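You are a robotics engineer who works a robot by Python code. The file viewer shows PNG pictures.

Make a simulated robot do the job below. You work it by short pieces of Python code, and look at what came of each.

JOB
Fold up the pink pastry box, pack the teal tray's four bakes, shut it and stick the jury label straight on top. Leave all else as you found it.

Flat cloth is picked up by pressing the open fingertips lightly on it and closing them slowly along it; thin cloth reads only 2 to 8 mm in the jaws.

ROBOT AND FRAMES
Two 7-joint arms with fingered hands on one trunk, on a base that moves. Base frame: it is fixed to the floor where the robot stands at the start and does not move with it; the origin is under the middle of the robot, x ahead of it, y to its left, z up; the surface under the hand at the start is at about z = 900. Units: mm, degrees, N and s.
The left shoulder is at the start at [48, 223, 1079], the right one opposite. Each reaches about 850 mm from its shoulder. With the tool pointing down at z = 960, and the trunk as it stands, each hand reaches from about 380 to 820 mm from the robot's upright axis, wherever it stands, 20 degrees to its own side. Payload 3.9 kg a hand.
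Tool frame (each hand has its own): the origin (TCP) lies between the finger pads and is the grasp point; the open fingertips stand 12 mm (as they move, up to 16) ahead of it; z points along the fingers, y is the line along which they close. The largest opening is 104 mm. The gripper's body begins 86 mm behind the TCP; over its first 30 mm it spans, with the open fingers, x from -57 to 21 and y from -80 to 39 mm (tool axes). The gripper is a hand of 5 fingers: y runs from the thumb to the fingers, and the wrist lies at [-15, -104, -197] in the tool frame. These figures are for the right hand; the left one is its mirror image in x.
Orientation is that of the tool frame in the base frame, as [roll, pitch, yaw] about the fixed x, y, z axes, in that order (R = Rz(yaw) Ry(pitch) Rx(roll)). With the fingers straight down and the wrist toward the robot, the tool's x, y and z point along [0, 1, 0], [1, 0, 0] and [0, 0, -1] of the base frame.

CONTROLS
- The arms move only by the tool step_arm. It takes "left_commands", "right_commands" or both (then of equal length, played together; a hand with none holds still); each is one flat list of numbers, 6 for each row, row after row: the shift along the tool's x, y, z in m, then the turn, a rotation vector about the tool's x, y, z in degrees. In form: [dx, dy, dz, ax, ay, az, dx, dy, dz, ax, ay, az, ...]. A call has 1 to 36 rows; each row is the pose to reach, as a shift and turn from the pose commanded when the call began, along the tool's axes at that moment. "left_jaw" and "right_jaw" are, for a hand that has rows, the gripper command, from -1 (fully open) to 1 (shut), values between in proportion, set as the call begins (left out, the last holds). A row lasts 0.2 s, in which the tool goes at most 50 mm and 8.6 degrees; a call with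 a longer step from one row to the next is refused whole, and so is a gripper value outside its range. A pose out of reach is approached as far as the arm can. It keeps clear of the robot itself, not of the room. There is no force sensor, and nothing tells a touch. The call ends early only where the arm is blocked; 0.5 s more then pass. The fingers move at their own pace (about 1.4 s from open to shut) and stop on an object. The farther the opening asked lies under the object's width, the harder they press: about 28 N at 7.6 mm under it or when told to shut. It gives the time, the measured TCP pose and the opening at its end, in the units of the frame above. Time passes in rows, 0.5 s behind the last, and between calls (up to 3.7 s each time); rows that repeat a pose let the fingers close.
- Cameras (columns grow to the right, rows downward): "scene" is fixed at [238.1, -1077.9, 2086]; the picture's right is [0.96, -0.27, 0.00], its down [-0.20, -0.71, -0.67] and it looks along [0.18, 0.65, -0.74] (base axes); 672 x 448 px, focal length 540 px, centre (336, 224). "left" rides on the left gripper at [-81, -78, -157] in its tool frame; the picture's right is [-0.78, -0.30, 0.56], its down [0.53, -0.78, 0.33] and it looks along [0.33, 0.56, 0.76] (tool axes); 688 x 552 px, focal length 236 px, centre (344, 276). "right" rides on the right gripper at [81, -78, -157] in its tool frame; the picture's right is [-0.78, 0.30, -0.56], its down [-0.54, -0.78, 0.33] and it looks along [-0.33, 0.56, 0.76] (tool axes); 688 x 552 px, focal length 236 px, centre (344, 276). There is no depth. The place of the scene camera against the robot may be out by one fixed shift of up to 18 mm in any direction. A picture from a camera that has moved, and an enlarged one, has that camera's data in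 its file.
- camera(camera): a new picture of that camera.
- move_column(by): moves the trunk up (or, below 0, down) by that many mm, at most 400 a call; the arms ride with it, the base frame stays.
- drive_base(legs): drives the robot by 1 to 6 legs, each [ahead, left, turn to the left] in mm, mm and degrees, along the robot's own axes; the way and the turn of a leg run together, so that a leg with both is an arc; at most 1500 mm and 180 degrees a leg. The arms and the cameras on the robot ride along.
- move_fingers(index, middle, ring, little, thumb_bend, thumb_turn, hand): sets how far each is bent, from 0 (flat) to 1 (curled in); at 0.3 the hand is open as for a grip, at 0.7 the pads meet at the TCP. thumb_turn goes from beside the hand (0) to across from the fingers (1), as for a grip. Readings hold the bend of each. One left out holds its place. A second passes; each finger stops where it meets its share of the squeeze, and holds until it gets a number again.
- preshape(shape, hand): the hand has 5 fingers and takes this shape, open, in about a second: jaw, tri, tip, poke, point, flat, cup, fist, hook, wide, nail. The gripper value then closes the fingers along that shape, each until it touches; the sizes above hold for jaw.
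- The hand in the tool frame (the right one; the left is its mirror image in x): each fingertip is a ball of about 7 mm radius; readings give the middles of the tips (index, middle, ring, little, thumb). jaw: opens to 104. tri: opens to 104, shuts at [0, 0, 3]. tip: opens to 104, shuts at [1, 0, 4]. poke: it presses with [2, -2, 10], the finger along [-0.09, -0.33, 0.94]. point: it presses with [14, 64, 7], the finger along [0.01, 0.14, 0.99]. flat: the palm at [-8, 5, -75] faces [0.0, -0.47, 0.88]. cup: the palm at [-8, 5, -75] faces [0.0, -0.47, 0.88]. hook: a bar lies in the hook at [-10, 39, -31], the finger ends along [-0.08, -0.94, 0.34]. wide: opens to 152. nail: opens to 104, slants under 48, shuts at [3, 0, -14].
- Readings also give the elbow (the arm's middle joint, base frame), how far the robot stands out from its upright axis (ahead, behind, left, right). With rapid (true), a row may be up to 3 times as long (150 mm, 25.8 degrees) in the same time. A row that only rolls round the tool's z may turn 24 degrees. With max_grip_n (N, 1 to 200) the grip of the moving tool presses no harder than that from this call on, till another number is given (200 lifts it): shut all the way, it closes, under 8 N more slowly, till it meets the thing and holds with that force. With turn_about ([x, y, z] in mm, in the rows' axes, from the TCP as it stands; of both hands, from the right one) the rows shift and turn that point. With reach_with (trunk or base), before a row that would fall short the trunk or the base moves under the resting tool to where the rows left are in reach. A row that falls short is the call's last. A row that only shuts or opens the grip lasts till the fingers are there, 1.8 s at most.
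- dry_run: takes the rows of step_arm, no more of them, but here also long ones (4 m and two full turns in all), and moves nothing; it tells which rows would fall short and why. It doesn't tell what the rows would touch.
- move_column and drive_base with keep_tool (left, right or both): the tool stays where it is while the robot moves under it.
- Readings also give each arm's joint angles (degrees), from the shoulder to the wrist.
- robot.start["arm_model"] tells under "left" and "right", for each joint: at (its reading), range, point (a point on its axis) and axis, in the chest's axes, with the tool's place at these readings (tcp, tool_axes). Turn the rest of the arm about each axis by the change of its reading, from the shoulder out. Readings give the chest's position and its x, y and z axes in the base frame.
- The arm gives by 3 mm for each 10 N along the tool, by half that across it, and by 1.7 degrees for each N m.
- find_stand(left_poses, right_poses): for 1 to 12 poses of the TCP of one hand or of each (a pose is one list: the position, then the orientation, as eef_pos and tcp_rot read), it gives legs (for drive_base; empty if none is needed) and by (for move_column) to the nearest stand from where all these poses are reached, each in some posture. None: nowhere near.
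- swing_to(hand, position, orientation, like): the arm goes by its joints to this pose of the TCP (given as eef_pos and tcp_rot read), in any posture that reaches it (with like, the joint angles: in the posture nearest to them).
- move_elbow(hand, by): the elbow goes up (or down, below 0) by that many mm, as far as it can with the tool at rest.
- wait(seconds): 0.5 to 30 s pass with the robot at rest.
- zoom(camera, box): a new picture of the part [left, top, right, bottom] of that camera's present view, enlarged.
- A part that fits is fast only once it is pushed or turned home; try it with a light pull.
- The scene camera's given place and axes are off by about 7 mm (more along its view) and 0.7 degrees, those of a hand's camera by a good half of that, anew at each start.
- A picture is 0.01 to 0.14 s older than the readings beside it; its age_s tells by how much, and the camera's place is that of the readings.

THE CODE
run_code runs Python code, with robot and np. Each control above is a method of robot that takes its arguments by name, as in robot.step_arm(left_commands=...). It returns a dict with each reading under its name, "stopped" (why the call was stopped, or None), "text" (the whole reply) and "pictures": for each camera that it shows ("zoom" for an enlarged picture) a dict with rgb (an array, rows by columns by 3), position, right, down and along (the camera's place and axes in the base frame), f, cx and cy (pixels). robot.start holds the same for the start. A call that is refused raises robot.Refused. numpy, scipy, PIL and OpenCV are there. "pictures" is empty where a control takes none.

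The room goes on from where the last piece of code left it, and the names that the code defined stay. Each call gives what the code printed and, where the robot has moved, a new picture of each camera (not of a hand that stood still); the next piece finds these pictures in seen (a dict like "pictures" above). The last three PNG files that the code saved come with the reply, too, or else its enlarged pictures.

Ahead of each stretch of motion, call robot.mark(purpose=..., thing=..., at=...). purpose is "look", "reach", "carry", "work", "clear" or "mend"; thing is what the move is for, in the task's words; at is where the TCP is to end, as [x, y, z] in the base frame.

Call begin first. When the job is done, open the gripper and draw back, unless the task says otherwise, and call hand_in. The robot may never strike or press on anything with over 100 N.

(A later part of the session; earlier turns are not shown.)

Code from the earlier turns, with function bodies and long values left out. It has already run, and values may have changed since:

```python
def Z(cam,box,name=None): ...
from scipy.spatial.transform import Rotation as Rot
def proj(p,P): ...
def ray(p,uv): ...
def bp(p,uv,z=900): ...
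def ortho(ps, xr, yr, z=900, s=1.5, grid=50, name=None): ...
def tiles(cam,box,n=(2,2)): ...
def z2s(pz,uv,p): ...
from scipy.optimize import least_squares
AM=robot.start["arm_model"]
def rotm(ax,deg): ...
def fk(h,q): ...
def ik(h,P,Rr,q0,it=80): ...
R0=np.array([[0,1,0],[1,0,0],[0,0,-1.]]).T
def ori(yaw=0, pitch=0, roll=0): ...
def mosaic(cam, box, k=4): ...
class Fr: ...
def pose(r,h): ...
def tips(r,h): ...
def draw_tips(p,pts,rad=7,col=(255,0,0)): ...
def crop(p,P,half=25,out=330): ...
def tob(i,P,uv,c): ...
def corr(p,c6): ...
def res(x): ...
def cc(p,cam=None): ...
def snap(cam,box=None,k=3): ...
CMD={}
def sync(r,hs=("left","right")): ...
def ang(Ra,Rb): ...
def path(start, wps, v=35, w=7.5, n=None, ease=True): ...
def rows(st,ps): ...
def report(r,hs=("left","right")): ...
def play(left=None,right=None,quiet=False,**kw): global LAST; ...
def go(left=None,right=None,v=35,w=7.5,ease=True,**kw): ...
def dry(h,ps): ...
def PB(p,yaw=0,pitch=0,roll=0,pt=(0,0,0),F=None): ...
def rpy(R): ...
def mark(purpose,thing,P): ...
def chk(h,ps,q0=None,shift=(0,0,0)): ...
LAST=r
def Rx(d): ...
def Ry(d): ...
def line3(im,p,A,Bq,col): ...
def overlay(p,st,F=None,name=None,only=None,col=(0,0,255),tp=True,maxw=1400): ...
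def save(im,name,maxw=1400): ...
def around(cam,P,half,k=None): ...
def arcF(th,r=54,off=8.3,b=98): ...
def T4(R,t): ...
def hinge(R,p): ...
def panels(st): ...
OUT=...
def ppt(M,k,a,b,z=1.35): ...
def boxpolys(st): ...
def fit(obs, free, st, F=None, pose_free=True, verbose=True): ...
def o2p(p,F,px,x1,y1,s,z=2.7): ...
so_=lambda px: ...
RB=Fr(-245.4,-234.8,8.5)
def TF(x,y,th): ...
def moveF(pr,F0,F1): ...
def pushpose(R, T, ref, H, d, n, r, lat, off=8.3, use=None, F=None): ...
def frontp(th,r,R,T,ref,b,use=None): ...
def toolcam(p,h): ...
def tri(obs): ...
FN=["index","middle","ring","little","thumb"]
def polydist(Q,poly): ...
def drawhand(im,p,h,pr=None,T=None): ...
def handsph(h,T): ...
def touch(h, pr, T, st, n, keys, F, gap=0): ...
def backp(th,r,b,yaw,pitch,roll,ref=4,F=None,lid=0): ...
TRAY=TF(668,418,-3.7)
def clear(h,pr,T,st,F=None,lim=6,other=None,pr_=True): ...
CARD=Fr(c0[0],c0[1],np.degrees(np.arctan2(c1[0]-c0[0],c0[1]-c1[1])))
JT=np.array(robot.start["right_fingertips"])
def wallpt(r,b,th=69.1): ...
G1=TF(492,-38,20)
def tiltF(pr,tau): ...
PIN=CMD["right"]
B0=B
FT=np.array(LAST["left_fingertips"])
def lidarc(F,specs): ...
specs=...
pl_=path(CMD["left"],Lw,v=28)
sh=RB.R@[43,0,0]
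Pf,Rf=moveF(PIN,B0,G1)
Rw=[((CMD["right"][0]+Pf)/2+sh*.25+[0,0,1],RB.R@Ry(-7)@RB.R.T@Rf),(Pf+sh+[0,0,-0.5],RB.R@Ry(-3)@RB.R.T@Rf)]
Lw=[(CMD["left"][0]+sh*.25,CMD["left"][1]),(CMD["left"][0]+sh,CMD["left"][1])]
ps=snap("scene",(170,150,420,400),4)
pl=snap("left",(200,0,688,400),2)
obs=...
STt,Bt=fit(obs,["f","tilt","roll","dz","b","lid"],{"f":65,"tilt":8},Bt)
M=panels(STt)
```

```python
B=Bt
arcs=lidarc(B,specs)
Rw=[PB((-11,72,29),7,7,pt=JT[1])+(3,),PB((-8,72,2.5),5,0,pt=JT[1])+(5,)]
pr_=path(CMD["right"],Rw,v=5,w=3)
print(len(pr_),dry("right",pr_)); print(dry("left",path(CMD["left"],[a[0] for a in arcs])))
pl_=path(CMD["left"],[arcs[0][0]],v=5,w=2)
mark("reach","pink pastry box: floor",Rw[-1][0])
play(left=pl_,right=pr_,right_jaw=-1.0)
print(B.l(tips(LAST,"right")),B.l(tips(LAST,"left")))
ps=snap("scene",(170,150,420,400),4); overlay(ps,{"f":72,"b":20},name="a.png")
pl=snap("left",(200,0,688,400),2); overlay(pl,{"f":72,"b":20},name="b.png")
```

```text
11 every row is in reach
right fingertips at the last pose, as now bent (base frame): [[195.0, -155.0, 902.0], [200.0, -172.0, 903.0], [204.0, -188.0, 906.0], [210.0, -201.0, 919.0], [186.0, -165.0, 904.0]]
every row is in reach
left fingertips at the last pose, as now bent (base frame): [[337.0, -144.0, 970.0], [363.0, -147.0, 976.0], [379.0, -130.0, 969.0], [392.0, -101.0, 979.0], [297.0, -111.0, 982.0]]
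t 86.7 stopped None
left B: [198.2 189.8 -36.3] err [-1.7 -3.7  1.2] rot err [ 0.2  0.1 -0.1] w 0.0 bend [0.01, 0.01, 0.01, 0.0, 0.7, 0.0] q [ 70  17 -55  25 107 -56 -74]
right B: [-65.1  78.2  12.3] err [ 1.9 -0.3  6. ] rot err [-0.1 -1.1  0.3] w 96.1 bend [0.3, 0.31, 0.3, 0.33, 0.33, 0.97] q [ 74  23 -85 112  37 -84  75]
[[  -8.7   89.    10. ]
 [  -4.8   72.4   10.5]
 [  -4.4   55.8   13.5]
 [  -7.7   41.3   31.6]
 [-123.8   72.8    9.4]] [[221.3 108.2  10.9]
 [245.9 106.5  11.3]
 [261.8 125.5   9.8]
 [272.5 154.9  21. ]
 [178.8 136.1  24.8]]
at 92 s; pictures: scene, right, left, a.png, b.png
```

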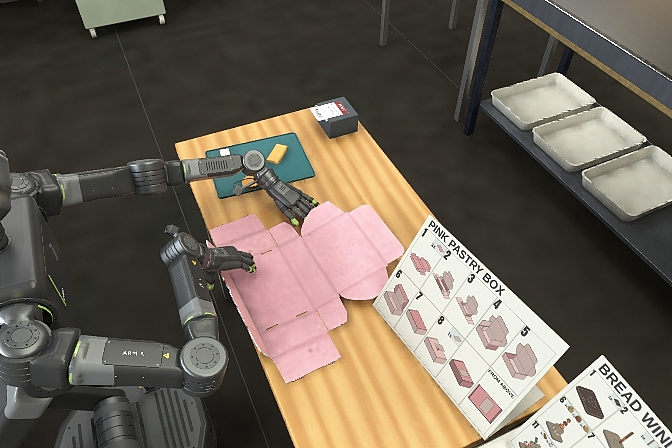

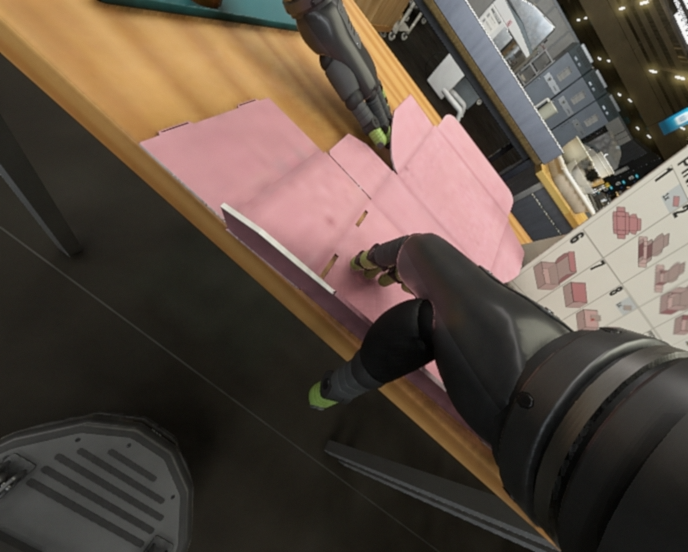

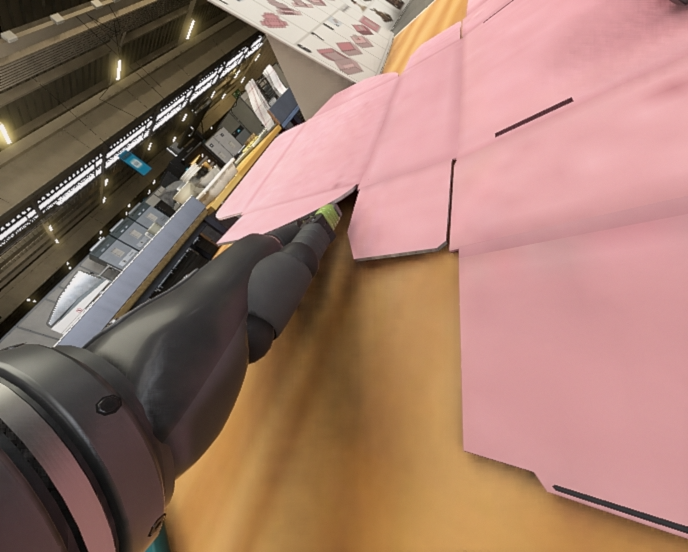

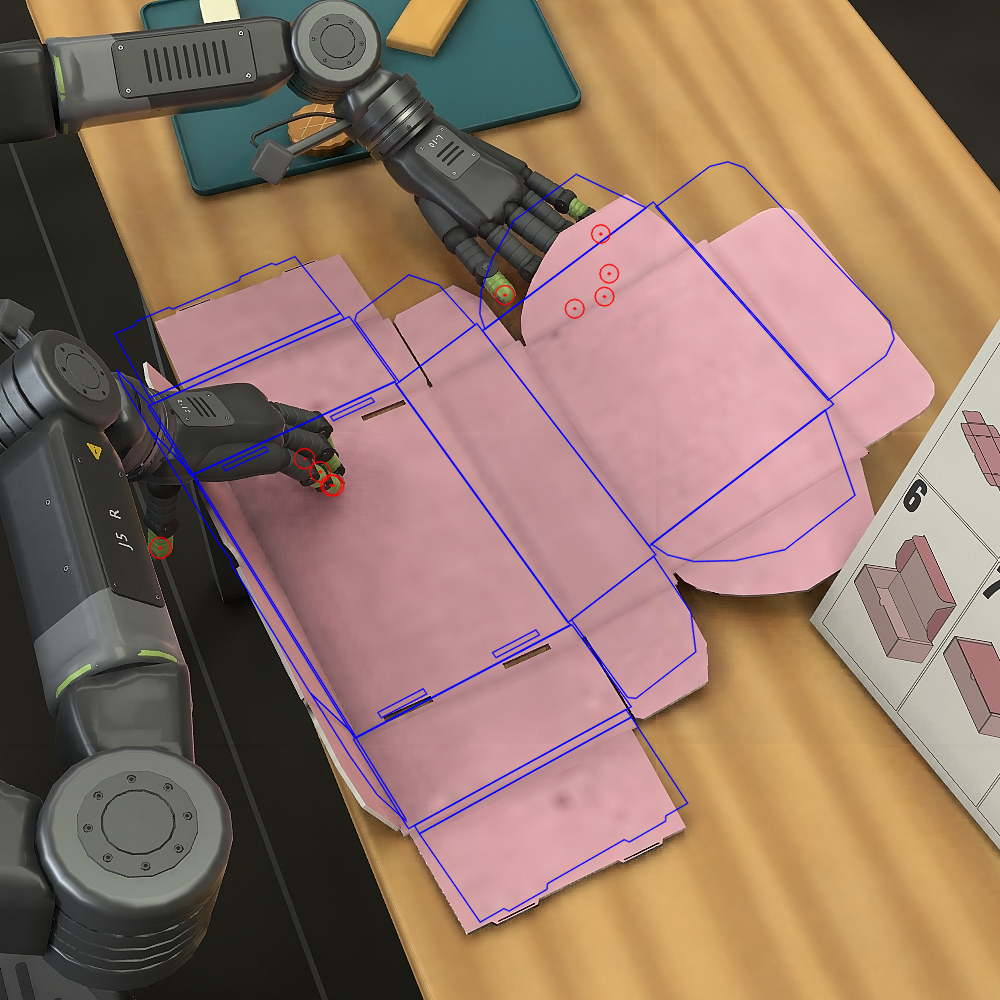

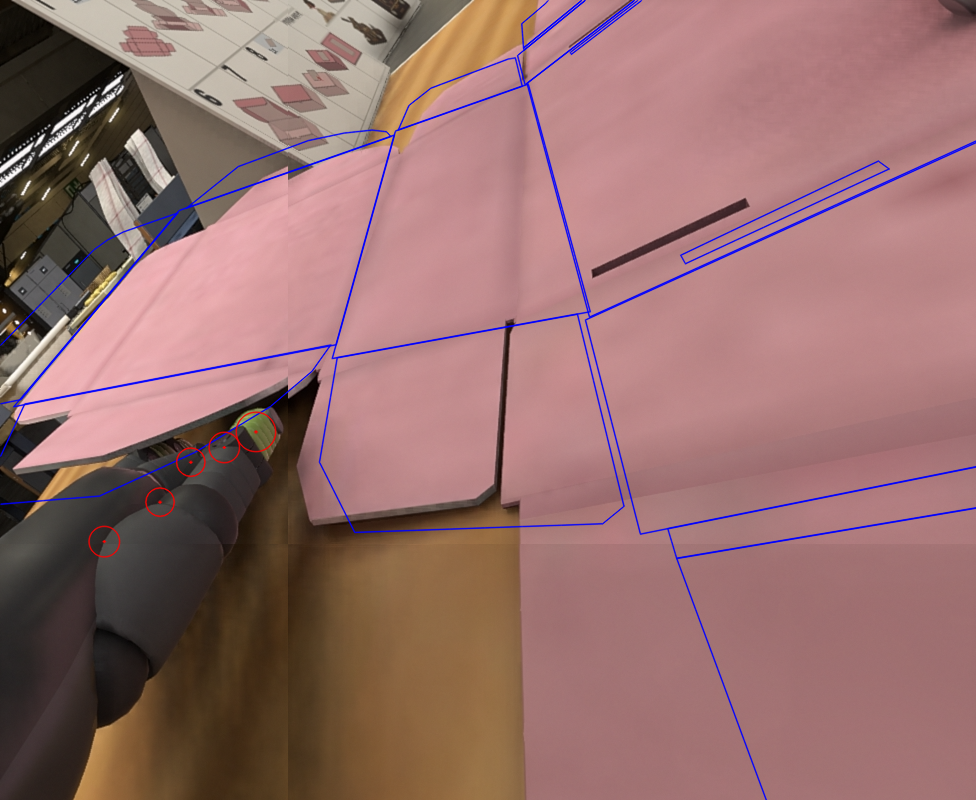

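```python
pr=snap("right")
obs=[(ps,(383,410),"base",41.7,116.7),(ps,(527,656),"base",41.7,-116.7),(ps,(408,708),"base",-41.7,-116.7),(ps,(340,255),"iL",73,273.7),(ps,(155,320),"iL",-73,273.7),(ps,(685,828),"iR",73,-273.7),(ps,(306,705),"f",-151.7,-120.6),(ps,(625,194),"wL",277.4,176),(ps,(707,239),"lid",306.7,112.5),(ps,(869,455),"lid",306.7,-112.5),(ps,(451,285),"ebL",134,194.6),
(pl,(670,238),"base",41.7,116.7),(pl,(312,520),"ebL",134,194.6),(pl,(14,468),"wL",277.4,176),(pl,(318,370),"lid",152.5,112.5),(pr,(362,218),"base",41.7,116.7),(pr,(329,266),"base",-41.7,116.7),(pr,(335,291),"f",-151.7,120.6)]
ST,B=fit(obs,["f","b","lid","wL"],{"f":70,"b":12}); print(RB.l(B.o),B.th-8.5,B.l(tips(LAST,"left")),B.l(tips(LAST,"right")))
clear("left",pose(LAST,"left"),FT,ST,lim=12); clear("right",pose(LAST,"right"),JT,ST,lim=12)
for a,(pr_,st) in zip(specs,lidarc(B,specs)): chk("left",[pr_])
```

```text
pose [ 292.6 -223.6] 12.97 {'f': 67.3, 'b': 9.0, 'lid': 6.0, 'wL': 18.7} res [ 0.1  0.5 -0.1  0.5  0.4  1.  -0.9 -0.5 -0.   1.6  0.5  0.8 -0.9 -3.2  0.7 -0.5 -1.7  1.3 -0.6 -0.3  2.   1.4 -1.7  0.6 -1.3  0.5 -1.   0.8  0.2 -0.9 -1.4  0.5 -0.4
  0.5 -0.2  1.2]
[533.7 -68.5   0. ] 4.4658781132234715 [[202.8 132.8  10.9]
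 [227.5 132.9  11.3]
 [241.9 153.1   9.8]
 [250.5 183.1  21. ]
 [158.3 157.6  24.8]] [[ -25.2   97.    10. ]
 [ -20.1   80.7   10.5]
 [ -18.5   64.2   13.5]
 [ -20.8   49.5   31.6]
 [-138.9   72.6    9.4]]
   ring3/table 3; index1/wL- 5; thumb3/ebL+ 7
   middle3/base+ -0; middle3/table 3; thumb1/f- 5
 X  23 [ 68  13 -42  25  94 -61 -75] elbow [-187.  363.  166.] wrist [111. 331. 121.]
 X  23 [ 68  12 -38  25  95 -64 -79] elbow [-186.  360.  167.] wrist [113. 329. 127.]
 X  23 [ 68  11 -35  25  97 -68 -82] elbow [-185.  355.  167.] wrist [114. 323. 132.]
 X  24 [ 69  10 -34  26  96 -72 -83] elbow [-183.  351.  172.] wrist [116. 314. 146.]
 X  1 [ 79   4 -30   3  93 -79 -96] elbow [-168.  314.  226.] wrist [126. 312. 153.]
 ok 23 [ 71   9 -35  25  94 -80 -84] elbow [-179.  345.  184.] wrist [121. 306. 165.]
 ok 39 [ 65  16 -41  44  97 -76 -74] elbow [-196.  385.  151.] wrist [ 96. 303. 166.]
at 94 s; pictures: none, as the robot has not moved
```

```python
def shoulder(h):
    return np.array(LAST["chest position"])+np.array(LAST["chest axes"]).T@np.array(AM[h]["point"][1])
def signed(Q,M,k,side):
    # distance to panel k, negative when the point has gone through to the wrong side
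    q=(Q-M[k][:3,3])@M[k][:3,:3]; d=polydist(q,OUT[k]); ins=(d+1.35)<=np.abs(q[:,2])+1e-9
    return np.where(ins&(q[:,2]*side<0)&(np.abs(q[:,2])<40),-d-2.7,d)
def optpose(h,T,st,F,ci,panel,target,x0,xprev,sides,margin=4,reach=598,wt=(1,1),wo=0.25,other=None,free=()):
    # ci: fingertip that touches `panel` from outside at flat coordinates `target`; x = tip position, yaw, pitch, roll
    N,C,r=handsph(h,T); M=panels(st); S=shoulder(h); wr=np.array([15 if h=="left" else -15,-104,-197.])
    own=np.char.startswith(N,FN[ci]+"3"); sd=sides.get(panel,-1)
    if other: N2,C2,r2=handsph("left" if h=="right" else "right",other[1]); W2=(C2@other[0][1].T+other[0][0])[::3]; r2=r2[::3]
    def res(x):
        P,R=PB(x[:3],*x[3:],pt=T[ci],F=F); W=C@R.T+P; Q=F.l(W); q=(x[:3]-M[panel][:3,3])@M[panel][:3,:3]
        o=[(q[2]-sd*(r[own][-1]+1.35))*3,(q[0]-target[0])*wt[0]*.5,(q[1]-target[1])*wt[1]*.5]+list((x[3:]-xprev[3:])*wo)
        for k in M:
            if k in free: continue
            d=(signed(Q,M,k,sides[k]) if k in sides else polydist((Q-M[k][:3,3])@M[k][:3,:3],OUT[k]))-r
            m=np.where(np.char.endswith(N,"3"),0 if k==panel else margin*.5,margin)
            o.append(2*np.sqrt((np.maximum(0,m-d)**2).sum()+1e-9))
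        qq=RB.l(W); d=np.hypot(np.maximum(0,445-qq[:,0]),np.maximum(qq[:,2],0))-r; o.append(2*np.sqrt((np.maximum(0,3-d)**2).sum()+1e-9))
        qq=TRAY.l(W); d=np.linalg.norm(np.maximum(0,np.abs(qq)-[158,117,20]),axis=1)-r; o.append(2*max(0,10-d.min()))
        qq=CARD.l(W); d=np.linalg.norm(np.c_[np.maximum(0,np.maximum(qq[:,2]*.33-qq[:,0],qq[:,0]-180))*.95,np.maximum(0,qq[:,1]),np.maximum(0,qq[:,2]-290)],axis=1)-r; o.append(2*max(0,25-d.min()))
        D=np.linalg.norm(P+R@wr-S); o+=[max(0,D-reach)*1.5,max(0,265-D)*1.5]
        if other: o.append(max(0,15-(np.linalg.norm(W[::2,None]-W2[None],axis=2)-r[::2,None]-r2[None]).min())*2)
        return np.array(o)
    so=least_squares(res,np.array(x0,float),diff_step=None,x_scale=1,max_nfev=60); return so.x,PB(so.x[:3],*so.x[3:],pt=T[ci],F=F),so.cost
def ypr(R,F=None):
    F=F or B; A=F.R.T@R@R0.T; e=Rot.from_matrix(A).as_euler("ZXY",degrees=True); return np.array([e[0],-e[2],e[1]])
print(ypr(CMD["left"][1]),np.linalg.norm(CMD["left"][0]+CMD["left"][1]@[15,-104,-197]-shoulder("left")))
x=np.r_[B.l(tips(LAST,"left")[0]),ypr(CMD["left"][1])]; LA=[]
for th,ta,tb,lid,wl in [(16,200,122,8,18),(26,196,106,9,16),(40,190,98,9,14),(55,184,94,9,12),(70,178,92,8,10),(85,172,90,7,10),(100,168,90,6,10),(118,165,90,6,10)]:
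    st={"f":69,"b":th,"lid":lid,"wL":wl}; x0=x.copy(); x0[:3]=ppt(panels(st),"lid",ta,tb,-9)
    x,pr_,c=optpose("left",FT,st,B,0,"lid",(ta,tb),x0,x,{"lid":-1,"b":-1,"wL":-1,"ebL":-1},other=(CMD["right"],JT))
    LA.append(pr_); print(th,x,round(c),B.l(FT@pr_[1].T+pr_[0])[[4,1]].round().ravel()); clear("left",pr_,FT,st,lim=5)
chk("left",LA)
```

```text
[-61.8  17.    0. ] 627.6594349238087
16 [194.5 132.4  31.9 -55.9  30.   -1.1] 24 [147. 153.  37. 220. 134.  38.]
   index2/wL- 3; thumb2/ebL+ 4; wrist/tray 10
26 [182.8 130.   48.3 -60.   34.    4.5] 94 [137. 154.  47. 208. 130.  57.]
   index2/wL- 2; thumb2/ebL+ 4; wrist/tray 10
40 [160.5 117.8  60.6 -66.4  32.   -8. ] 343 [118. 147.  67. 187. 116.  64.]
   index2/wL- -0; index3/lid- 4
55 [145.4 110.3  79.4 -69.1  40.7   3.4] 289 [104. 141.  74. 170. 107.  89.]
   index1/wL- 0; thumb1/ebL+ 4; index3/lid- 4; wrist/tray 10
70 [119.1 117.8  88.  -75.8  40.6  17.7] 154 [ 84. 154.  76. 140. 111. 103.]
   index2/wL- 2; index3/lid- 4
85 [ 94.9 105.8  95.6 -89.2  28.5  21.3] 74 [ 67. 149.  90. 114.  93. 109.]
   index3/lid- 2; index3/wL- 2
100 [ 71.3 103.4  89.6 -96.   27.   24.9] 35 [ 48. 150.  84.  88.  89. 104.]
   index3/lid- 1; thumb3/wL+ 2
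118 [  45.8  103.    79.5 -100.8   27.3   31. ] 27 [ 28. 151.  70.  59.  87.  96.]
   index3/lid- 0; thumb3/wL+ 1; thumb2/ebL+ 4
 ok 40 [ 53  17 -24  45  89 -53 -69] elbow [-229.  396.   98.] wrist [ 72. 363.  85.]
 ok 38 [ 51  15 -15  45  87 -57 -79] elbow [-230.  385.   92.] wrist [ 72. 369.  86.]
 ok 37 [ 56  14 -17  39  89 -68 -71] elbow [-216.  382.  112.] wrist [ 86. 370. 101.]
 ok 35 [ 52  12 -10  43  91 -67 -86] elbow [-227.  374.   94.] wrist [ 76. 367.  86.]
 ok 37 [  53   14  -11   44   93  -72 -100] elbow [-226.  383.   98.] wrist [ 77. 380. 101.]
 ok 38 [ 60  17 -25  44  94 -77 -98] elbow [-206.  396.  136.] wrist [ 94. 363. 162.]
 ok 36 [  61   18  -28   45   97  -79 -104] elbow [-205.  398.  138.] wrist [ 94. 358. 162.]
 ok 35 [  58   19  -27   49   99  -80 -111] elbow [-215.  404.  123.] wrist [ 83. 357. 150.]
at 94 s; pictures: none, as the robot has not moved
```

```python
def rotB(pr,axis,pt,deg,F=None):
    F=F or B; R=F.R@rotm(axis,deg)@F.R.T; c=F.w(pt); return (c+R@(pr[0]-c),R@pr[1])
p0=CMD["left"]; Lw=[]
for k in (1/3,2/3,1):
    q=(p0[0]+B.R@np.array([10,0,0.])*min(1,k*1.5)-B.R@[0,0,0],p0[1]); q=rotB(q,[0,-1,0],[79,0,1.35],25*k); Lw.append(q)
    print(B.l(FT@q[1].T+q[0])[[0,4]].ravel(),np.linalg.norm(q[0]+q[1]@[15,-104,-197]-shoulder("left"))); clear("left",q,FT,{"f":69,"b":7+25*k,"lid":6,"wL":20},lim=6)
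TT=FT.copy(); TT[4]=[0,10,-1]; clear("left",Lw[-1],TT,{"f":69,"b":30,"lid":6,"wL":20},lim=15)
t=dry("left",path(CMD["left"],Lw,v=12,w=4)); print(t)
if "fall short" not in t:
    mark("work","pink pastry box: back wall",Lw[-1][0])
    go(left=Lw,right=[(CMD["right"][0]-[0,0,1.5],CMD["right"][1])],v=12,w=4)
    ps=snap("scene",(170,150,420,400),4); save(ps["rgb"],"a.png")
    pr=snap("right",(200,0,560,330),3); save(pr["rgb"],"b.png")
```

```text
[206.4 137.8  28.6 160.6 161.6  35.9] 614.2342616428044
   
[205.9 137.8  48.2 159.5 161.6  48.8] 600.4512613196425
   thumb3/wL- 5
[197.8 137.8  66.1 151.8 161.6  60. ] 582.6108302717078
   thumb3/wL- 5
   index1/wL- 3; thumb3/table 8
every row is in reach
left fingertips at the last pose, as now bent (base frame): [[451.0, -49.0, 976.0], [477.0, -41.0, 976.0], [485.0, -20.0, 984.0], [481.0, 10.0, 997.0], [403.0, -35.0, 961.0]]
t 98.4 stopped None
left B: [191.4 213.8  12.8] err [-0.3 -2.5  1.8] rot err [0.5 0.3 0.2] w 96.1 bend [0.03, 0.01, 0.01, 0.0, 0.7, 0.0] q [ 61  29 -52  54 105 -36 -79]
right B: [-79.1  84.   12.3] err [3.5 1.7 7.5] rot err [-0.1 -1.9 -0.2] w 96.9 bend [0.3, 0.31, 0.3, 0.3, 0.33, 0.97] q [ 74  23 -85 112  36 -84  75]
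at 104 s; pictures: scene, left, a.png, b.png
```

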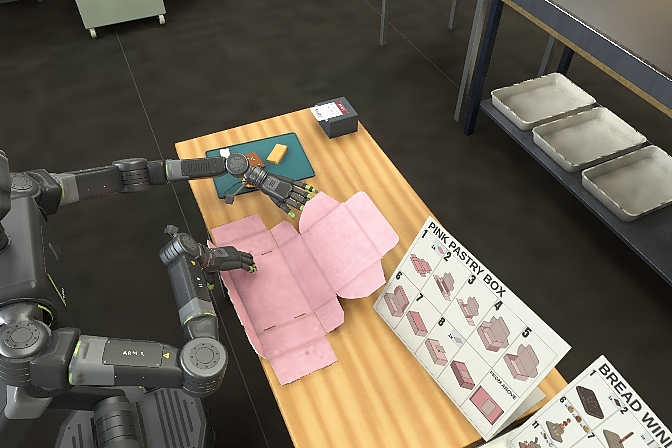

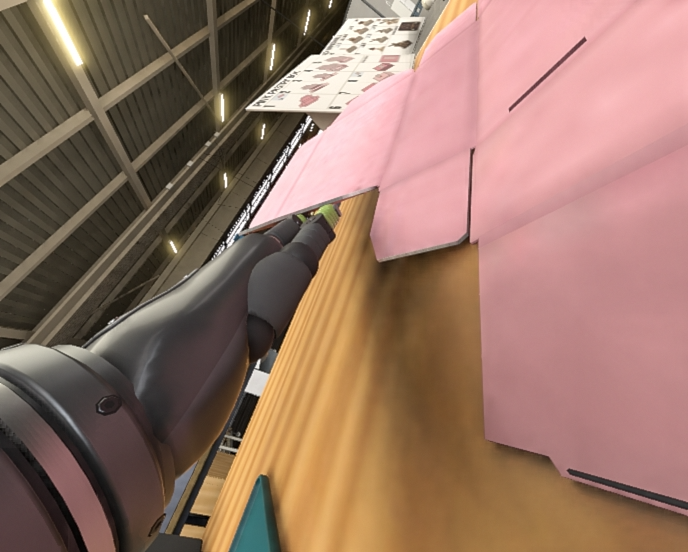

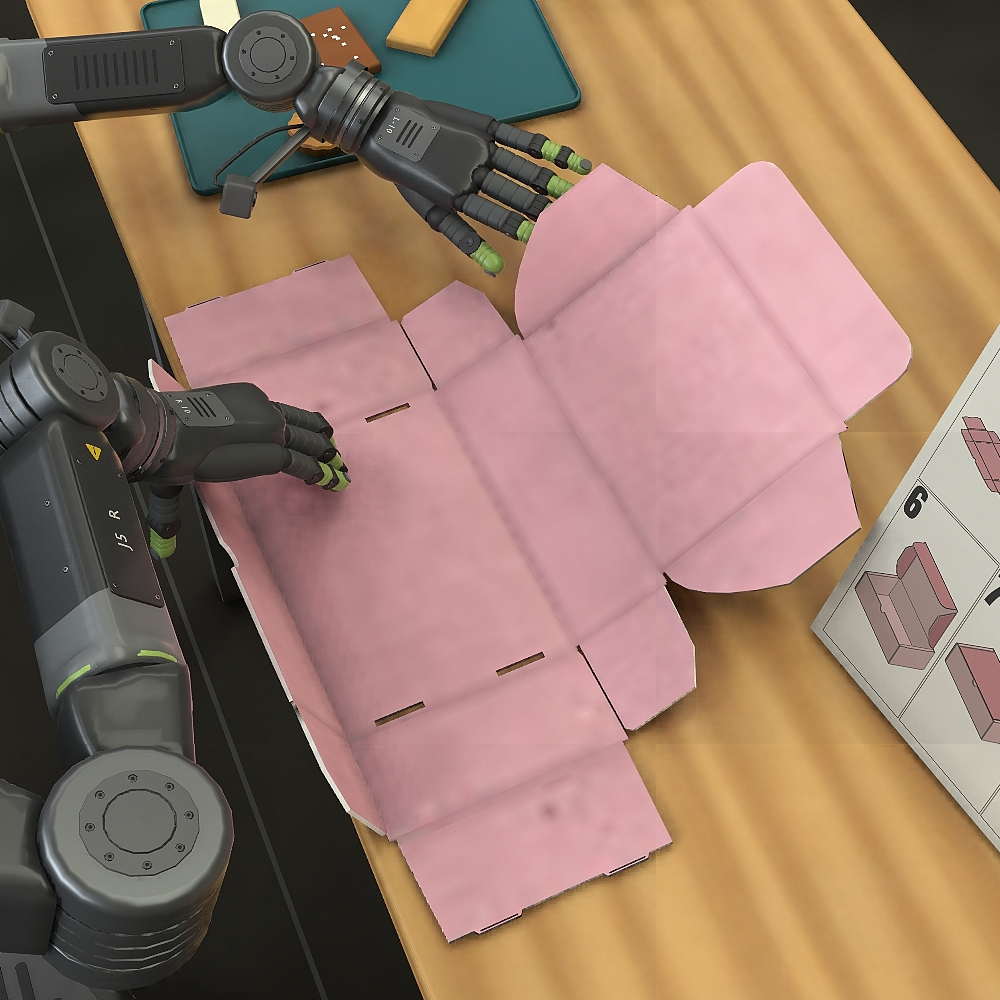

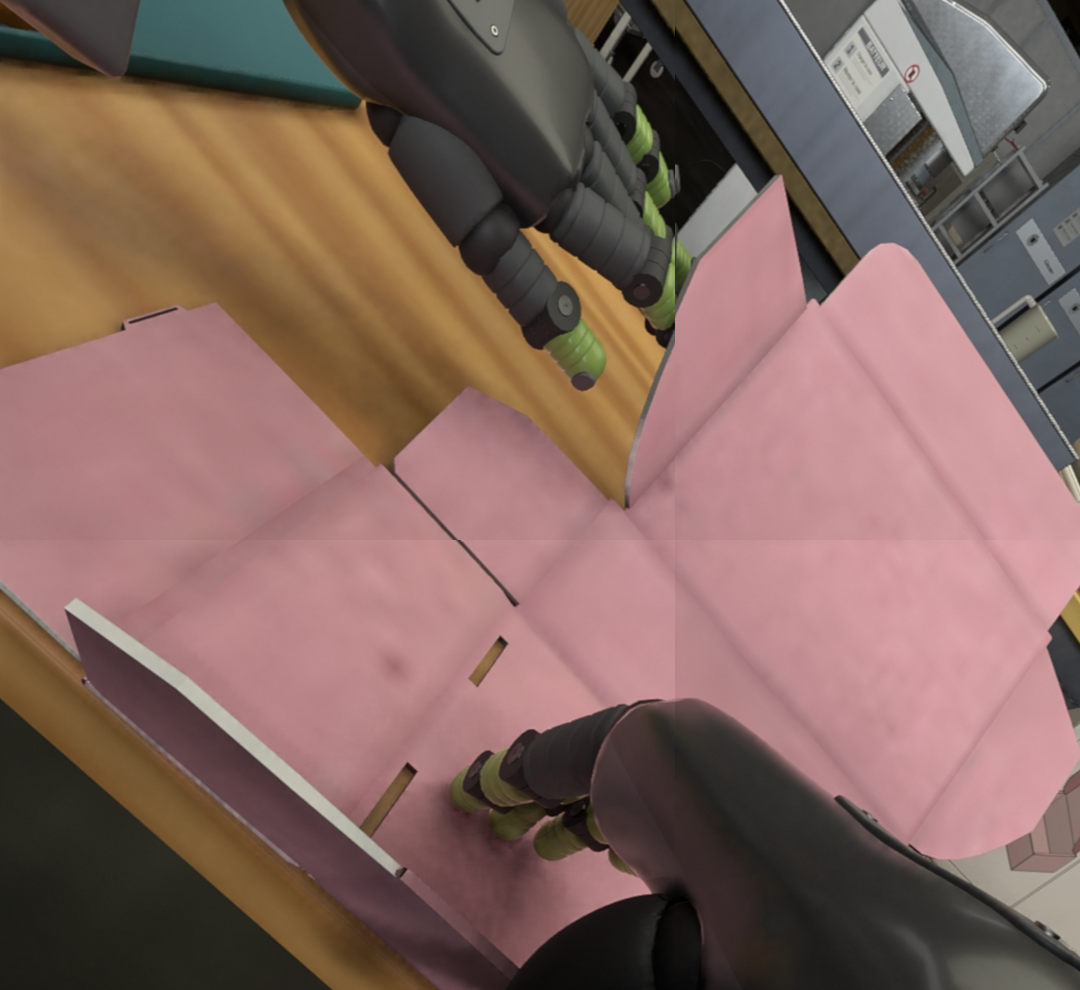

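```python
obs=[(ps,(388,412),"base",41.7,116.7),(ps,(520,663),"base",41.7,-116.7),(ps,(400,713),"base",-41.7,-116.7),(ps,(350,255),"iL",73,273.7),(ps,(164,318),"iL",-73,273.7),(ps,(672,843),"iR",73,-273.7),(ps,(294,707),"f",-151.7,-120.6),(ps,(603,163),"wL",277.4,176),(ps,(690,205),"lid",306.7,112.5),(ps,(848,427),"lid",306.7,-112.5),(ps,(456,280),"ebL",134,194.6),
(pr,(488,661),"base",41.7,116.7),(pr,(468,388),"ebL",134,194.6),(pr,(781,177),"wL",277.4,176),(pr,(810,300),"lid",306.7,112.5),(pr,(612,500),"b",151.7,120.6),(pr,(1051,634),"lid",306.7,-112.5),(pr,(404,869),"f",-151.7,120.6)]
ST,B=fit(obs,["f","b","lid","wL"],{"f":70,"b":16,"lid":12,"wL":40}); print(RB.l(B.o),B.th-8.5,B.l(tips(LAST,"left")),ypr(CMD["left"][1]))
print("card corner",RB.l(bp(ps,(812,628),903)),"wing corner",RB.l(B.w(ppt(panels(ST),"wR",277,-176))))
clear("left",pose(LAST,"left"),FT,ST,lim=12)
M=panels(ST); print([ppt(M,"lid",a,112,-1.35) for a in (160,180,200,220,240)])
TT=FT.copy(); TT[4]=[0,8,0]
for p_,o_ in [((203,128,46),(-58,-6,22)),((206,112,32),(-58,-8,22)),((206,96,26),(-60,-8,22))]:
    q=PB(p_,*o_,pt=FT[0]); print(p_,np.linalg.norm(q[0]+q[1]@[15,-104,-197]-shoulder("left")).round())
    for th_ in ([-39.5,57,-46.6],[-42,35,-22],[-28,15,-6],[0,8,0]):
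        T_=FT.copy(); T_[4]=th_; print("   ",B.l(q[1]@T_[4]+q[0]).round(),end=""); clear("left",q,T_,ST,lim=10)
```

```text
pose [ 291.3 -225.9] 11.04 {'f': 66.0, 'b': 25.0, 'lid': 4.6, 'wL': 39.5} res [-0.1  0.6  0.7  0.7  0.5  0.5  0.1 -0.1  0.4  0.3  0.8 -0.2 -1.1 -2.4 -0.5 -0.8  0.   0.5  0.2  1.  -0.2 -0.6  0.3  0.  -0.   0.1 -0.  -0.5  0.2 -0.3 -1.  -0.3 -0.1
  1.2  0.1  0.7]
[532.1 -70.5   0. ] 2.5443829889812175 [[195.4 143.6  69.1]
 [218.5 145.8  75.7]
 [231.  162.7  83.6]
 [232.4 194.   96.8]
 [148.1 165.5  61.5]] [-57.5  29.4  21.9]
card corner [ 763.4 -236.4    3. ] wing corner [ 792.8 -235.1   95.2]
   middle3/wL- 6
[array([152.8, 112. ,  35. ]), array([170.1, 112. ,  44.9]), array([187.5, 112. ,  54.8]), array([204.9, 112. ,  64.7]), array([222.3, 112. ,  74.6])]
(203, 128, 46) 573.0
    [154. 137.  63.]   thumb3/wL+ -9
    [146. 161.  41.]   index1/wL- -7; thumb3/ebL+ 2
    [150. 189.  34.]   index1/wL- -7; thumb3/ebL+ 8
    [170. 210.  39.]   index1/wL- -7
(206, 112, 32) 581.0
    [157. 120.  50.]   index1/wL- -10; thumb3/lid+ 2
    [149. 144.  29.]   index1/wL- -10; thumb3/ebL+ -4; index2/lid- 4
    [152. 172.  22.]   index1/wL- -10; thumb3/ebL- -4; index2/lid- 4
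    [172. 194.  28.]   index1/wL- -10; index2/lid- 4
(206, 96, 26) 587.0
    [158. 105.  44.]   palm/wL+ -13; index1/lid- -8; thumb3/b+ 8
    [150. 130.  23.]   palm/wL+ -13; index1/lid- -8; thumb3/ebL- -6; thumb3/b- 3
    [155. 158.  16.]   palm/wL+ -13; index1/lid- -8; thumb2/ebL+ -8; thumb3/table 8
    [175. 179.  22.]   palm/wL+ -13; index1/lid- -8
at 104 s; pictures: none, as the robot has not moved
```

```python
TT=FT.copy(); TT[4]=[0,8,0]; SID={"lid":-1,"b":-1,"wL":-1,"ebL":-1}
q1=PB((197,140,63),-62,4,22,pt=FT[0])
for th_ in ([-39.5,57,-46.6],[-42,35,-22],[-28,15,-6],[0,8,0]):
    T_=FT.copy(); T_[4]=th_; print("   ",B.l(q1[1]@T_[4]+q1[0]).round(),end=""); clear("left",q1,T_,ST,lim=10)
INS=[PB((199,122,48),-63,2,22,pt=FT[0]),PB((197,106,39),-64,2,22,pt=FT[0]),PB((192,94,37),-65,3,22,pt=FT[0])]
for q in INS: print(np.linalg.norm(q[0]+q[1]@[15,-104,-197]-shoulder("left")).round(),B.l(q[1]@TT[4]+q[0]).round(),end=""); clear("left",q,TT,ST,lim=10)
x=np.array([192,94,37,-65,3,22.]); LA=[]
for th,ta,tb,lid,wl in [(34,196,94,7,35),(48,186,92,8,28),(62,178,90,8,24),(76,172,90,7,22),(90,168,90,6,22),(105,165,90,6,22),(120,163,90,6,22)]:
    st={"f":69,"b":th,"lid":lid,"wL":wl}; x0=x.copy(); x0[:3]=ppt(panels(st),"lid",ta,tb,-9)
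    x,pr_,c=optpose("left",TT,st,B,0,"lid",(ta,tb),x0,x,SID,other=(CMD["right"],JT),reach=608)
    LA.append(pr_); print(th,x,round(c),B.l(TT@pr_[1].T+pr_[0])[[4,1]].round().ravel()); clear("left",pr_,TT,st,lim=5)
chk("left",[q1]+INS+LA); clear("right",pose(LAST,"right"),JT,{"f":66,"b":120,"lid":8,"wL":22},lim=30)
```

```text
[149. 157.  74.]   index1/wL- 1
    [146. 179.  49.]   index1/wL- 1
    [154. 204.  38.]   index1/wL- 1
    [176. 223.  42.]   index1/wL- 1
577.0 [178. 206.  30.]   index1/wL- -4; index3/lid- 7
580.0 [178. 190.  21.]   index1/wL- -10; index2/lid- -1
579.0 [175. 179.  18.]   middle1/wL+ -10; middle2/lid- -9; thumb3/table 9
34 [178.3 115.3  63.7 -70.4  24.7  20.9] 81 [184. 190.  17. 201. 109.  76.]
   index3/lid- 1; index3/wL- 2
48 [154.5 112.9  77.9 -70.9  35.9  23.3] 73 [171. 179.  21. 175. 107.  94.]
   index3/lid- 1; index3/wL- 1
62 [131.3 110.9  86.8 -74.2  40.   26.5] 75 [158. 172.  29. 150. 104. 104.]
   index3/lid- 1; index3/wL- 1
76 [108.9 108.   91.2 -80.9  38.4  29.7] 63 [144. 168.  37. 126.  99. 109.]
   index3/lid- 1; index3/wL- 1
90 [ 86.8 105.7  91.8 -89.3  33.9  31.1] 47 [130. 165.  42. 102.  94. 109.]
   index3/lid- 1; index3/wL- 1
105 [  63.8   89.4   87.9 -100.9   24.2   28.5] 15 [112. 150.  46.  78.  73. 103.]
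   index3/lid- 1; index2/wL- 4
120 [  42.9   90.    78.5 -105.4   23.4   27. ] 1 [ 95. 148.  36.  57.  72.  93.]
   index3/lid- 0
 ok 50 [ 72  27 -61  58  74 -52 -45] elbow [-208.  433.  194.] wrist [ 67. 308. 223.]
 ok 46 [ 71  23 -58  55  70 -54 -45] elbow [-202.  411.  186.] wrist [ 72. 286. 215.]
 ok 44 [ 70  21 -57  54  68 -54 -46] elbow [-201.  399.  180.] wrist [ 73. 272. 206.]
 ok 43 [ 69  20 -56  54  69 -53 -47] elbow [-202.  395.  175.] wrist [ 71. 265. 200.]
 ok 37 [ 62  15 -27  39  87 -59 -91] elbow [-211.  377.  142.] wrist [ 91. 353. 145.]
 ok 35 [  57   12  -14   38   89  -65 -104] elbow [-222.  366.  118.] wrist [ 81. 366. 113.]
 ok 35 [  56   12  -10   38   91  -70 -110] elbow [-224.  363.  114.] wrist [ 79. 371. 106.]
 ok 35 [  58   12  -12   38   93  -74 -114] elbow [-221.  367.  120.] wrist [ 82. 371. 118.]
 ok 36 [  60   14  -18   38   95  -78 -115] elbow [-215.  373.  132.] wrist [ 88. 368. 136.]
 ok 33 [  65   15  -30   38   97  -82 -111] elbow [-204.  373.  156.] wrist [ 97. 340. 171.]
 ok 31 [  65   15  -33   38   99  -84 -112] elbow [-204.  375.  156.] wrist [ 96. 336. 165.]
   middle3/base+ 1; middle3/table 4; thumb1/f- 4; index3/sL+ 17
at 104 s; pictures: none, as the robot has not moved
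```

```python
def backp2(th,r,b,yaw,pitch,roll,T,lid=7,ref=0):
    t=np.radians(th); d=np.array([np.cos(t),0,np.sin(t)]); n=np.array([np.sin(t),0,-np.cos(t)])
    st={"f":67,"b":th,"lid":lid,"wL":35}; pr=PB(ppt(panels(st),"lid",79+r,b,0),yaw,pitch,roll,pt=T[ref])
    return touch("left",pr,T,st,n,["b","lid"],B),st
INS=[PB((199,122,47),-63,3,22,pt=FT[0])+(16,),PB((196,102,37),-64,5,22,pt=FT[0])+(16,)]
LA=[]
for a in [(32,114,94,-66,12,22),(42,108,92,-68,20,23),(54,102,90,-71,25,25),(68,96,90,-76,26,27),(82,92,90,-83,25,28),(96,89,90,-90,23,28),(110,87,90,-96,22,27),(122,86,90,-100,22,27)]:
    q,st=backp2(*a,TT); LA.append(q+(17,)); print(a[0],B.l(TT@q[1].T+q[0])[[0,4]].round().ravel(),np.linalg.norm(q[0]+q[1]@[15,-104,-197]-shoulder("left")).round(),end=""); clear("left",q,TT,st,lim=5)
t=dry("left",path(CMD["left"],[q1]+INS+LA)); print(t)
```

```text
32 [188.  94.  42. 179. 176.  11.] 583.0   index1/wL- -3; index2/lid- 0; thumb3/table 2
42 [172.  92.  59. 173. 171.  18.] 581.0   index1/wL- -1; index2/lid- 0
54 [153.  90.  73. 163. 166.  28.] 578.0   index2/lid- 0; index2/wL- 0
68 [129.  90.  84. 148. 164.  39.] 573.0   index2/lid- 0; index2/wL- 0
82 [104.  90.  91. 131. 162.  48.] 572.0   index2/lid- 0; index2/wL- 0
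96 [ 78.  90.  91. 113. 160.  50.] 572.0   index2/lid- 0; index2/wL- 0
110 [ 56.  90.  85.  97. 157.  45.] 575.0   index3/lid- 0; index2/wL- 2
122 [ 39.  90.  78.  85. 154.  37.] 578.0   index3/lid- 0; index2/wL- 4
every row is in reach
left fingertips at the last pose, as now bent (base frame): [[311.0, -133.0, 980.0], [333.0, -143.0, 988.0], [351.0, -134.0, 999.0], [366.0, -110.0, 1016.0], [281.0, -90.0, 976.0]]
at 106 s; pictures: scene, left
```

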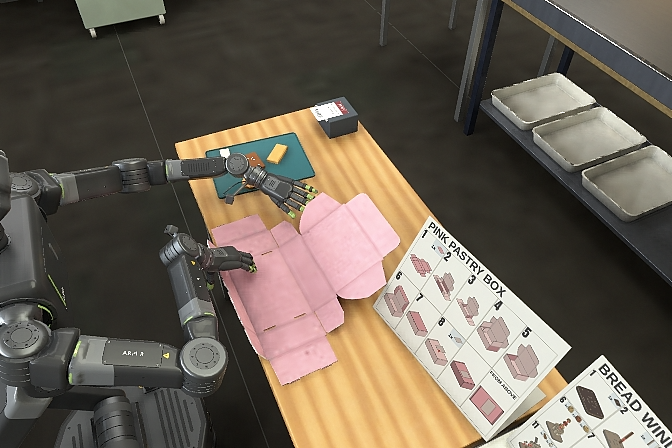

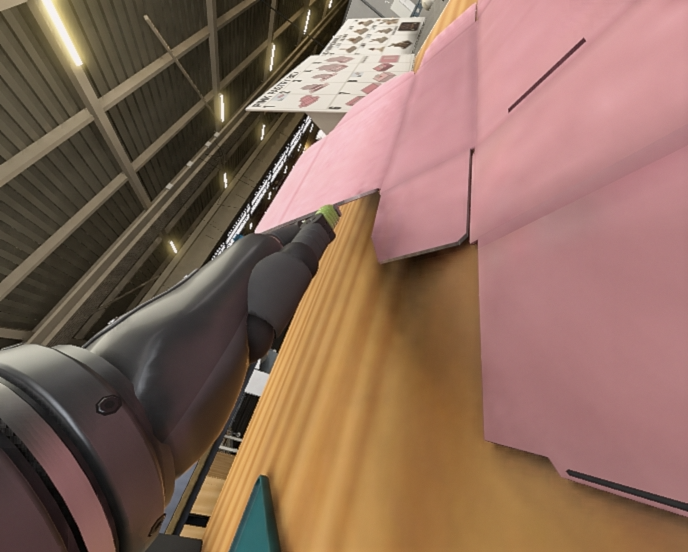

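```python
mark("work","pink pastry box: back wall",LA[-1][0])
go(left=[q1],v=15,w=6.5,quiet=True)
r=robot.move_fingers(hand="left",thumb_turn=1.0,thumb_bend=0.9); LAST=r; print(r["left_bend"],r["left_fingertips"])
TT=np.array(r["left_fingertips"]); TT[:4]=FT[:4]
LA=[];bad=False
for a in [(32,114,94,-66,8,22),(42,108,92,-68,16,23),(54,102,90,-71,23,25),(68,96,90,-76,26,27),(82,92,90,-83,25,28),(96,89,90,-90,23,28),(110,87,90,-96,22,27),(122,86,90,-100,22,27)]:
    q,st=backp2(*a,TT); LA.append(q+(17,)); o=clear("left",q,TT,st,lim=5); bad|=any(c=="table" and d<2 for d,_,c in o)
for q in INS: o=clear("left",q,TT,ST,lim=6); bad|=any(c=="table" and d<2 for d,_,c in o)
if not bad and abs(TT[4][0])<15:
    go(left=INS+LA,w=6)
```

```text
[0.0, 0.01, 0.01, 0.0, 0.85, 0.17] [[-12.6, 97.0, -24.4], [11.1, 102.4, -16.0], [32.0, 94.7, -19.7], [53.8, 75.9, -36.9], [-53.8, 44.3, -41.7]]
   thumb2/ebL+ -12; thumb3/b- 0; palm/wL- 2
   thumb2/ebL- -12; thumb3/b- 0
   thumb2/ebL- -12; thumb3/b- 0
   index2/lid- 0; index2/wL- 0
   index2/lid- 0; index2/wL- 0
   index2/lid- 0; index2/wL- 0
   index3/lid- 0; index2/wL- 2
   index3/lid- 0; thumb3/wL- 2
   index1/wL- -2
   index1/wL- -8; index2/lid- -3; thumb3/ebL+ -1; thumb3/b+ 1
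at 110 s; pictures: scene, left
```

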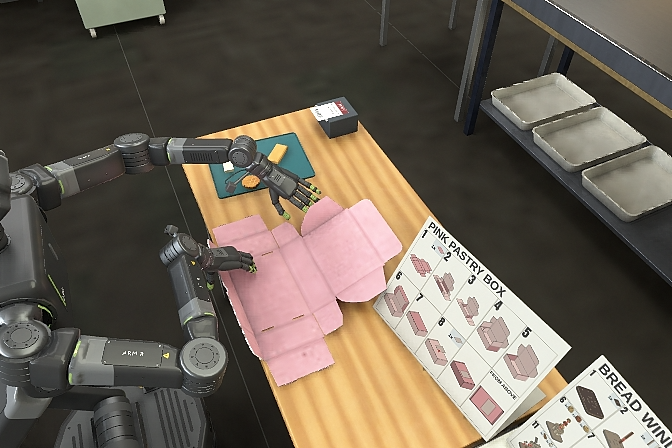

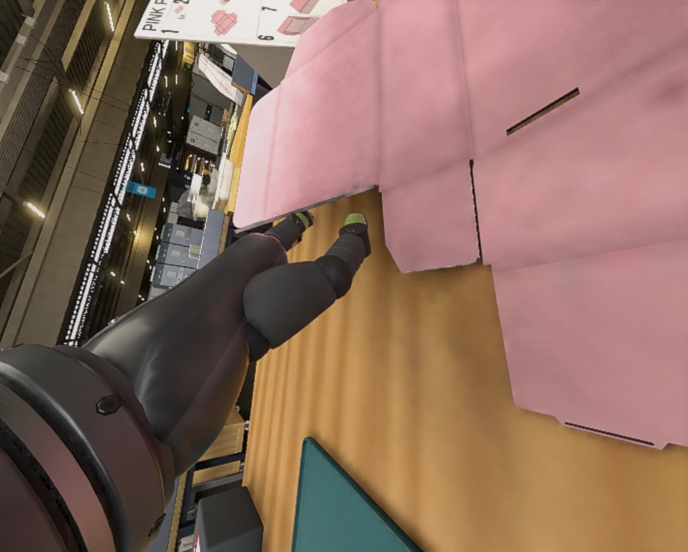

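```python
r=robot.wait(seconds=0.5); LAST=r; print(r["t"],r["left_bend"],r["left_fingertips"])
ps=cc(Z("scene",[195,175,435,395]),"scene"); save(ps["rgb"],"a.png")
pr=cc(Z("right",[230,0,560,300]),"right"); save(pr["rgb"],"b.png")
```

```text
112.5 [0.0, 0.01, 0.01, 0.0, 0.93, 0.31] [[-12.6, 97.0, -24.4], [11.1, 102.4, -16.0], [32.0, 94.7, -19.7], [53.8, 75.9, -36.9], [-45.9, 27.8, -30.0]]
at 114 s; pictures: scene, a.png, b.png
```

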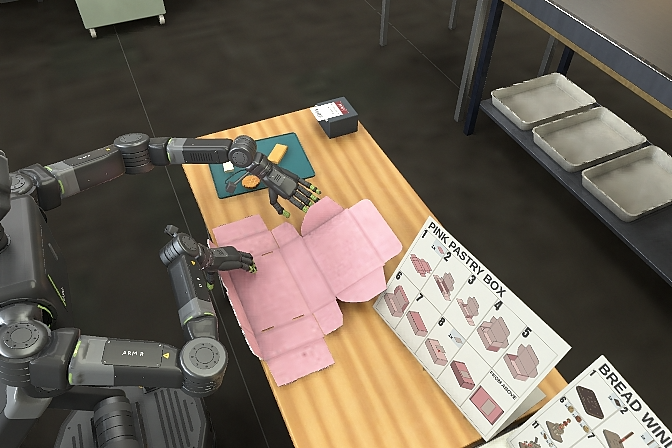

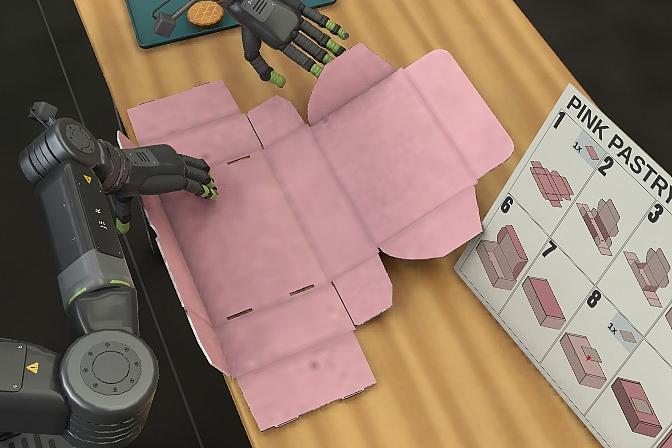

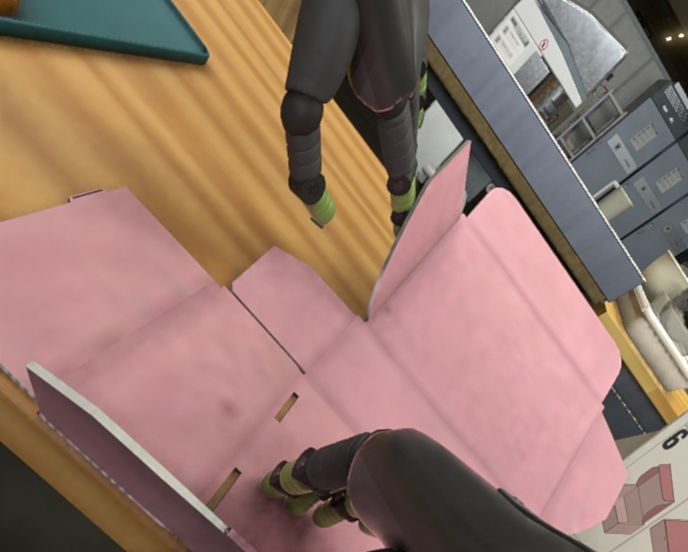

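```python
obs=[(ps,(238,159.5),"base",41.7,116.7),(ps,(302,290),"base",41.7,-116.7),(ps,(240,314.5),"base",-41.7,-116.7),(ps,(221,79),"iL",73,273.7),(ps,(126,110),"iL",-73,273.7),(ps,(376,382),"iR",73,-273.7),(ps,(360,42),"wL",277.4,176),(ps,(402,67),"lid",306.7,112.5),(ps,(477,183),"lid",306.7,-112.5),(ps,(278,95),"ebL",134,194.6),
(pr,(287,406),"base",41.7,116.7),(pr,(274,246),"ebL",134,194.6),(pr,(470,141),"wL",277.4,176),(pr,(464,213),"lid",306.7,112.5),(pr,(361,316),"b",151.7,120.6),(pr,(604,404),"lid",306.7,-112.5),(pr,(226,528),"f",-151.7,120.6)]
ST,B=fit(obs,["f","b","lid","wL"],ST); print(RB.l(B.o),B.th-8.5,B.l(tips(LAST,"left")),ypr(CMD["left"][1]))
print("card corner",RB.l(bp(ps,(454,268),903)),"wing corner",RB.l(B.w(ppt(panels(ST),"wR",277,-176))))
clear("left",pose(LAST,"left"),LAST["left_fingertips"],ST,lim=12)
M=panels(ST); print([ppt(M,"lid",a,112,-1.35) for a in (160,180,200,220,240)],ppt(M,"wL",220,176),ppt(M,"wL",190,160),ppt(M,"ebL",134,195))
```

```text
pose [ 288.1 -227.3] 9.57 {'f': 65.4, 'b': 18.3, 'lid': 4.6, 'wL': 52.8} res [ 0.6  1.2 -0.1  0.3 -0.2 -0.3  1.3  0.5  1.  -0.2  0.7  1.6 -0.1  0.6 -1.   0.5  1.1 -0.8 -1.8  0.   0.3 -0.7  0.5 -0.6  0.1 -0.8 -0.6 -0.5 -2.6 -1.3  0.1  2.   0.
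  0. ]
[528.7 -71.5   0. ] 1.0717316653857107 [[194.7 139.9  67.4]
 [219.4 147.   68.9]
 [231.3 162.9  79.6]
 [233.9 187.2 102.6]
 [133.3 184.9  55.9]] [-60.5   4.   22. ]
card corner [ 763.8 -235.2    3. ] wing corner [ 794.9 -242.5   74.1]
   index3/wL- 1
[array([156.2, 112. ,  26.2]), array([174.6, 112. ,  33.9]), array([193.1, 112. ,  41.7]), array([211.5, 112. ,  49.5]), array([229.9, 112. ,  57.3])] [190.8 149.7  98.4] [168.1 140.   75. ] [130.8 195.   19.9]
at 114 s; pictures: none, as the robot has not moved
```

```python
pz=cc(Z("scene",[345,245,425,315]),"scene"); overlay(pz,ST,name="a.png",tp=False)
pz2=cc(Z("right",[470,170,590,270]),"right"); overlay(pz2,ST,name="b.png",tp=False)
pz3=cc(Z("left",[200,0,380,130]),"left"); overlay(pz3,ST,name="c.png",tp=False)
```

```text
at 117 s; pictures: a.png, b.png, c.png
```

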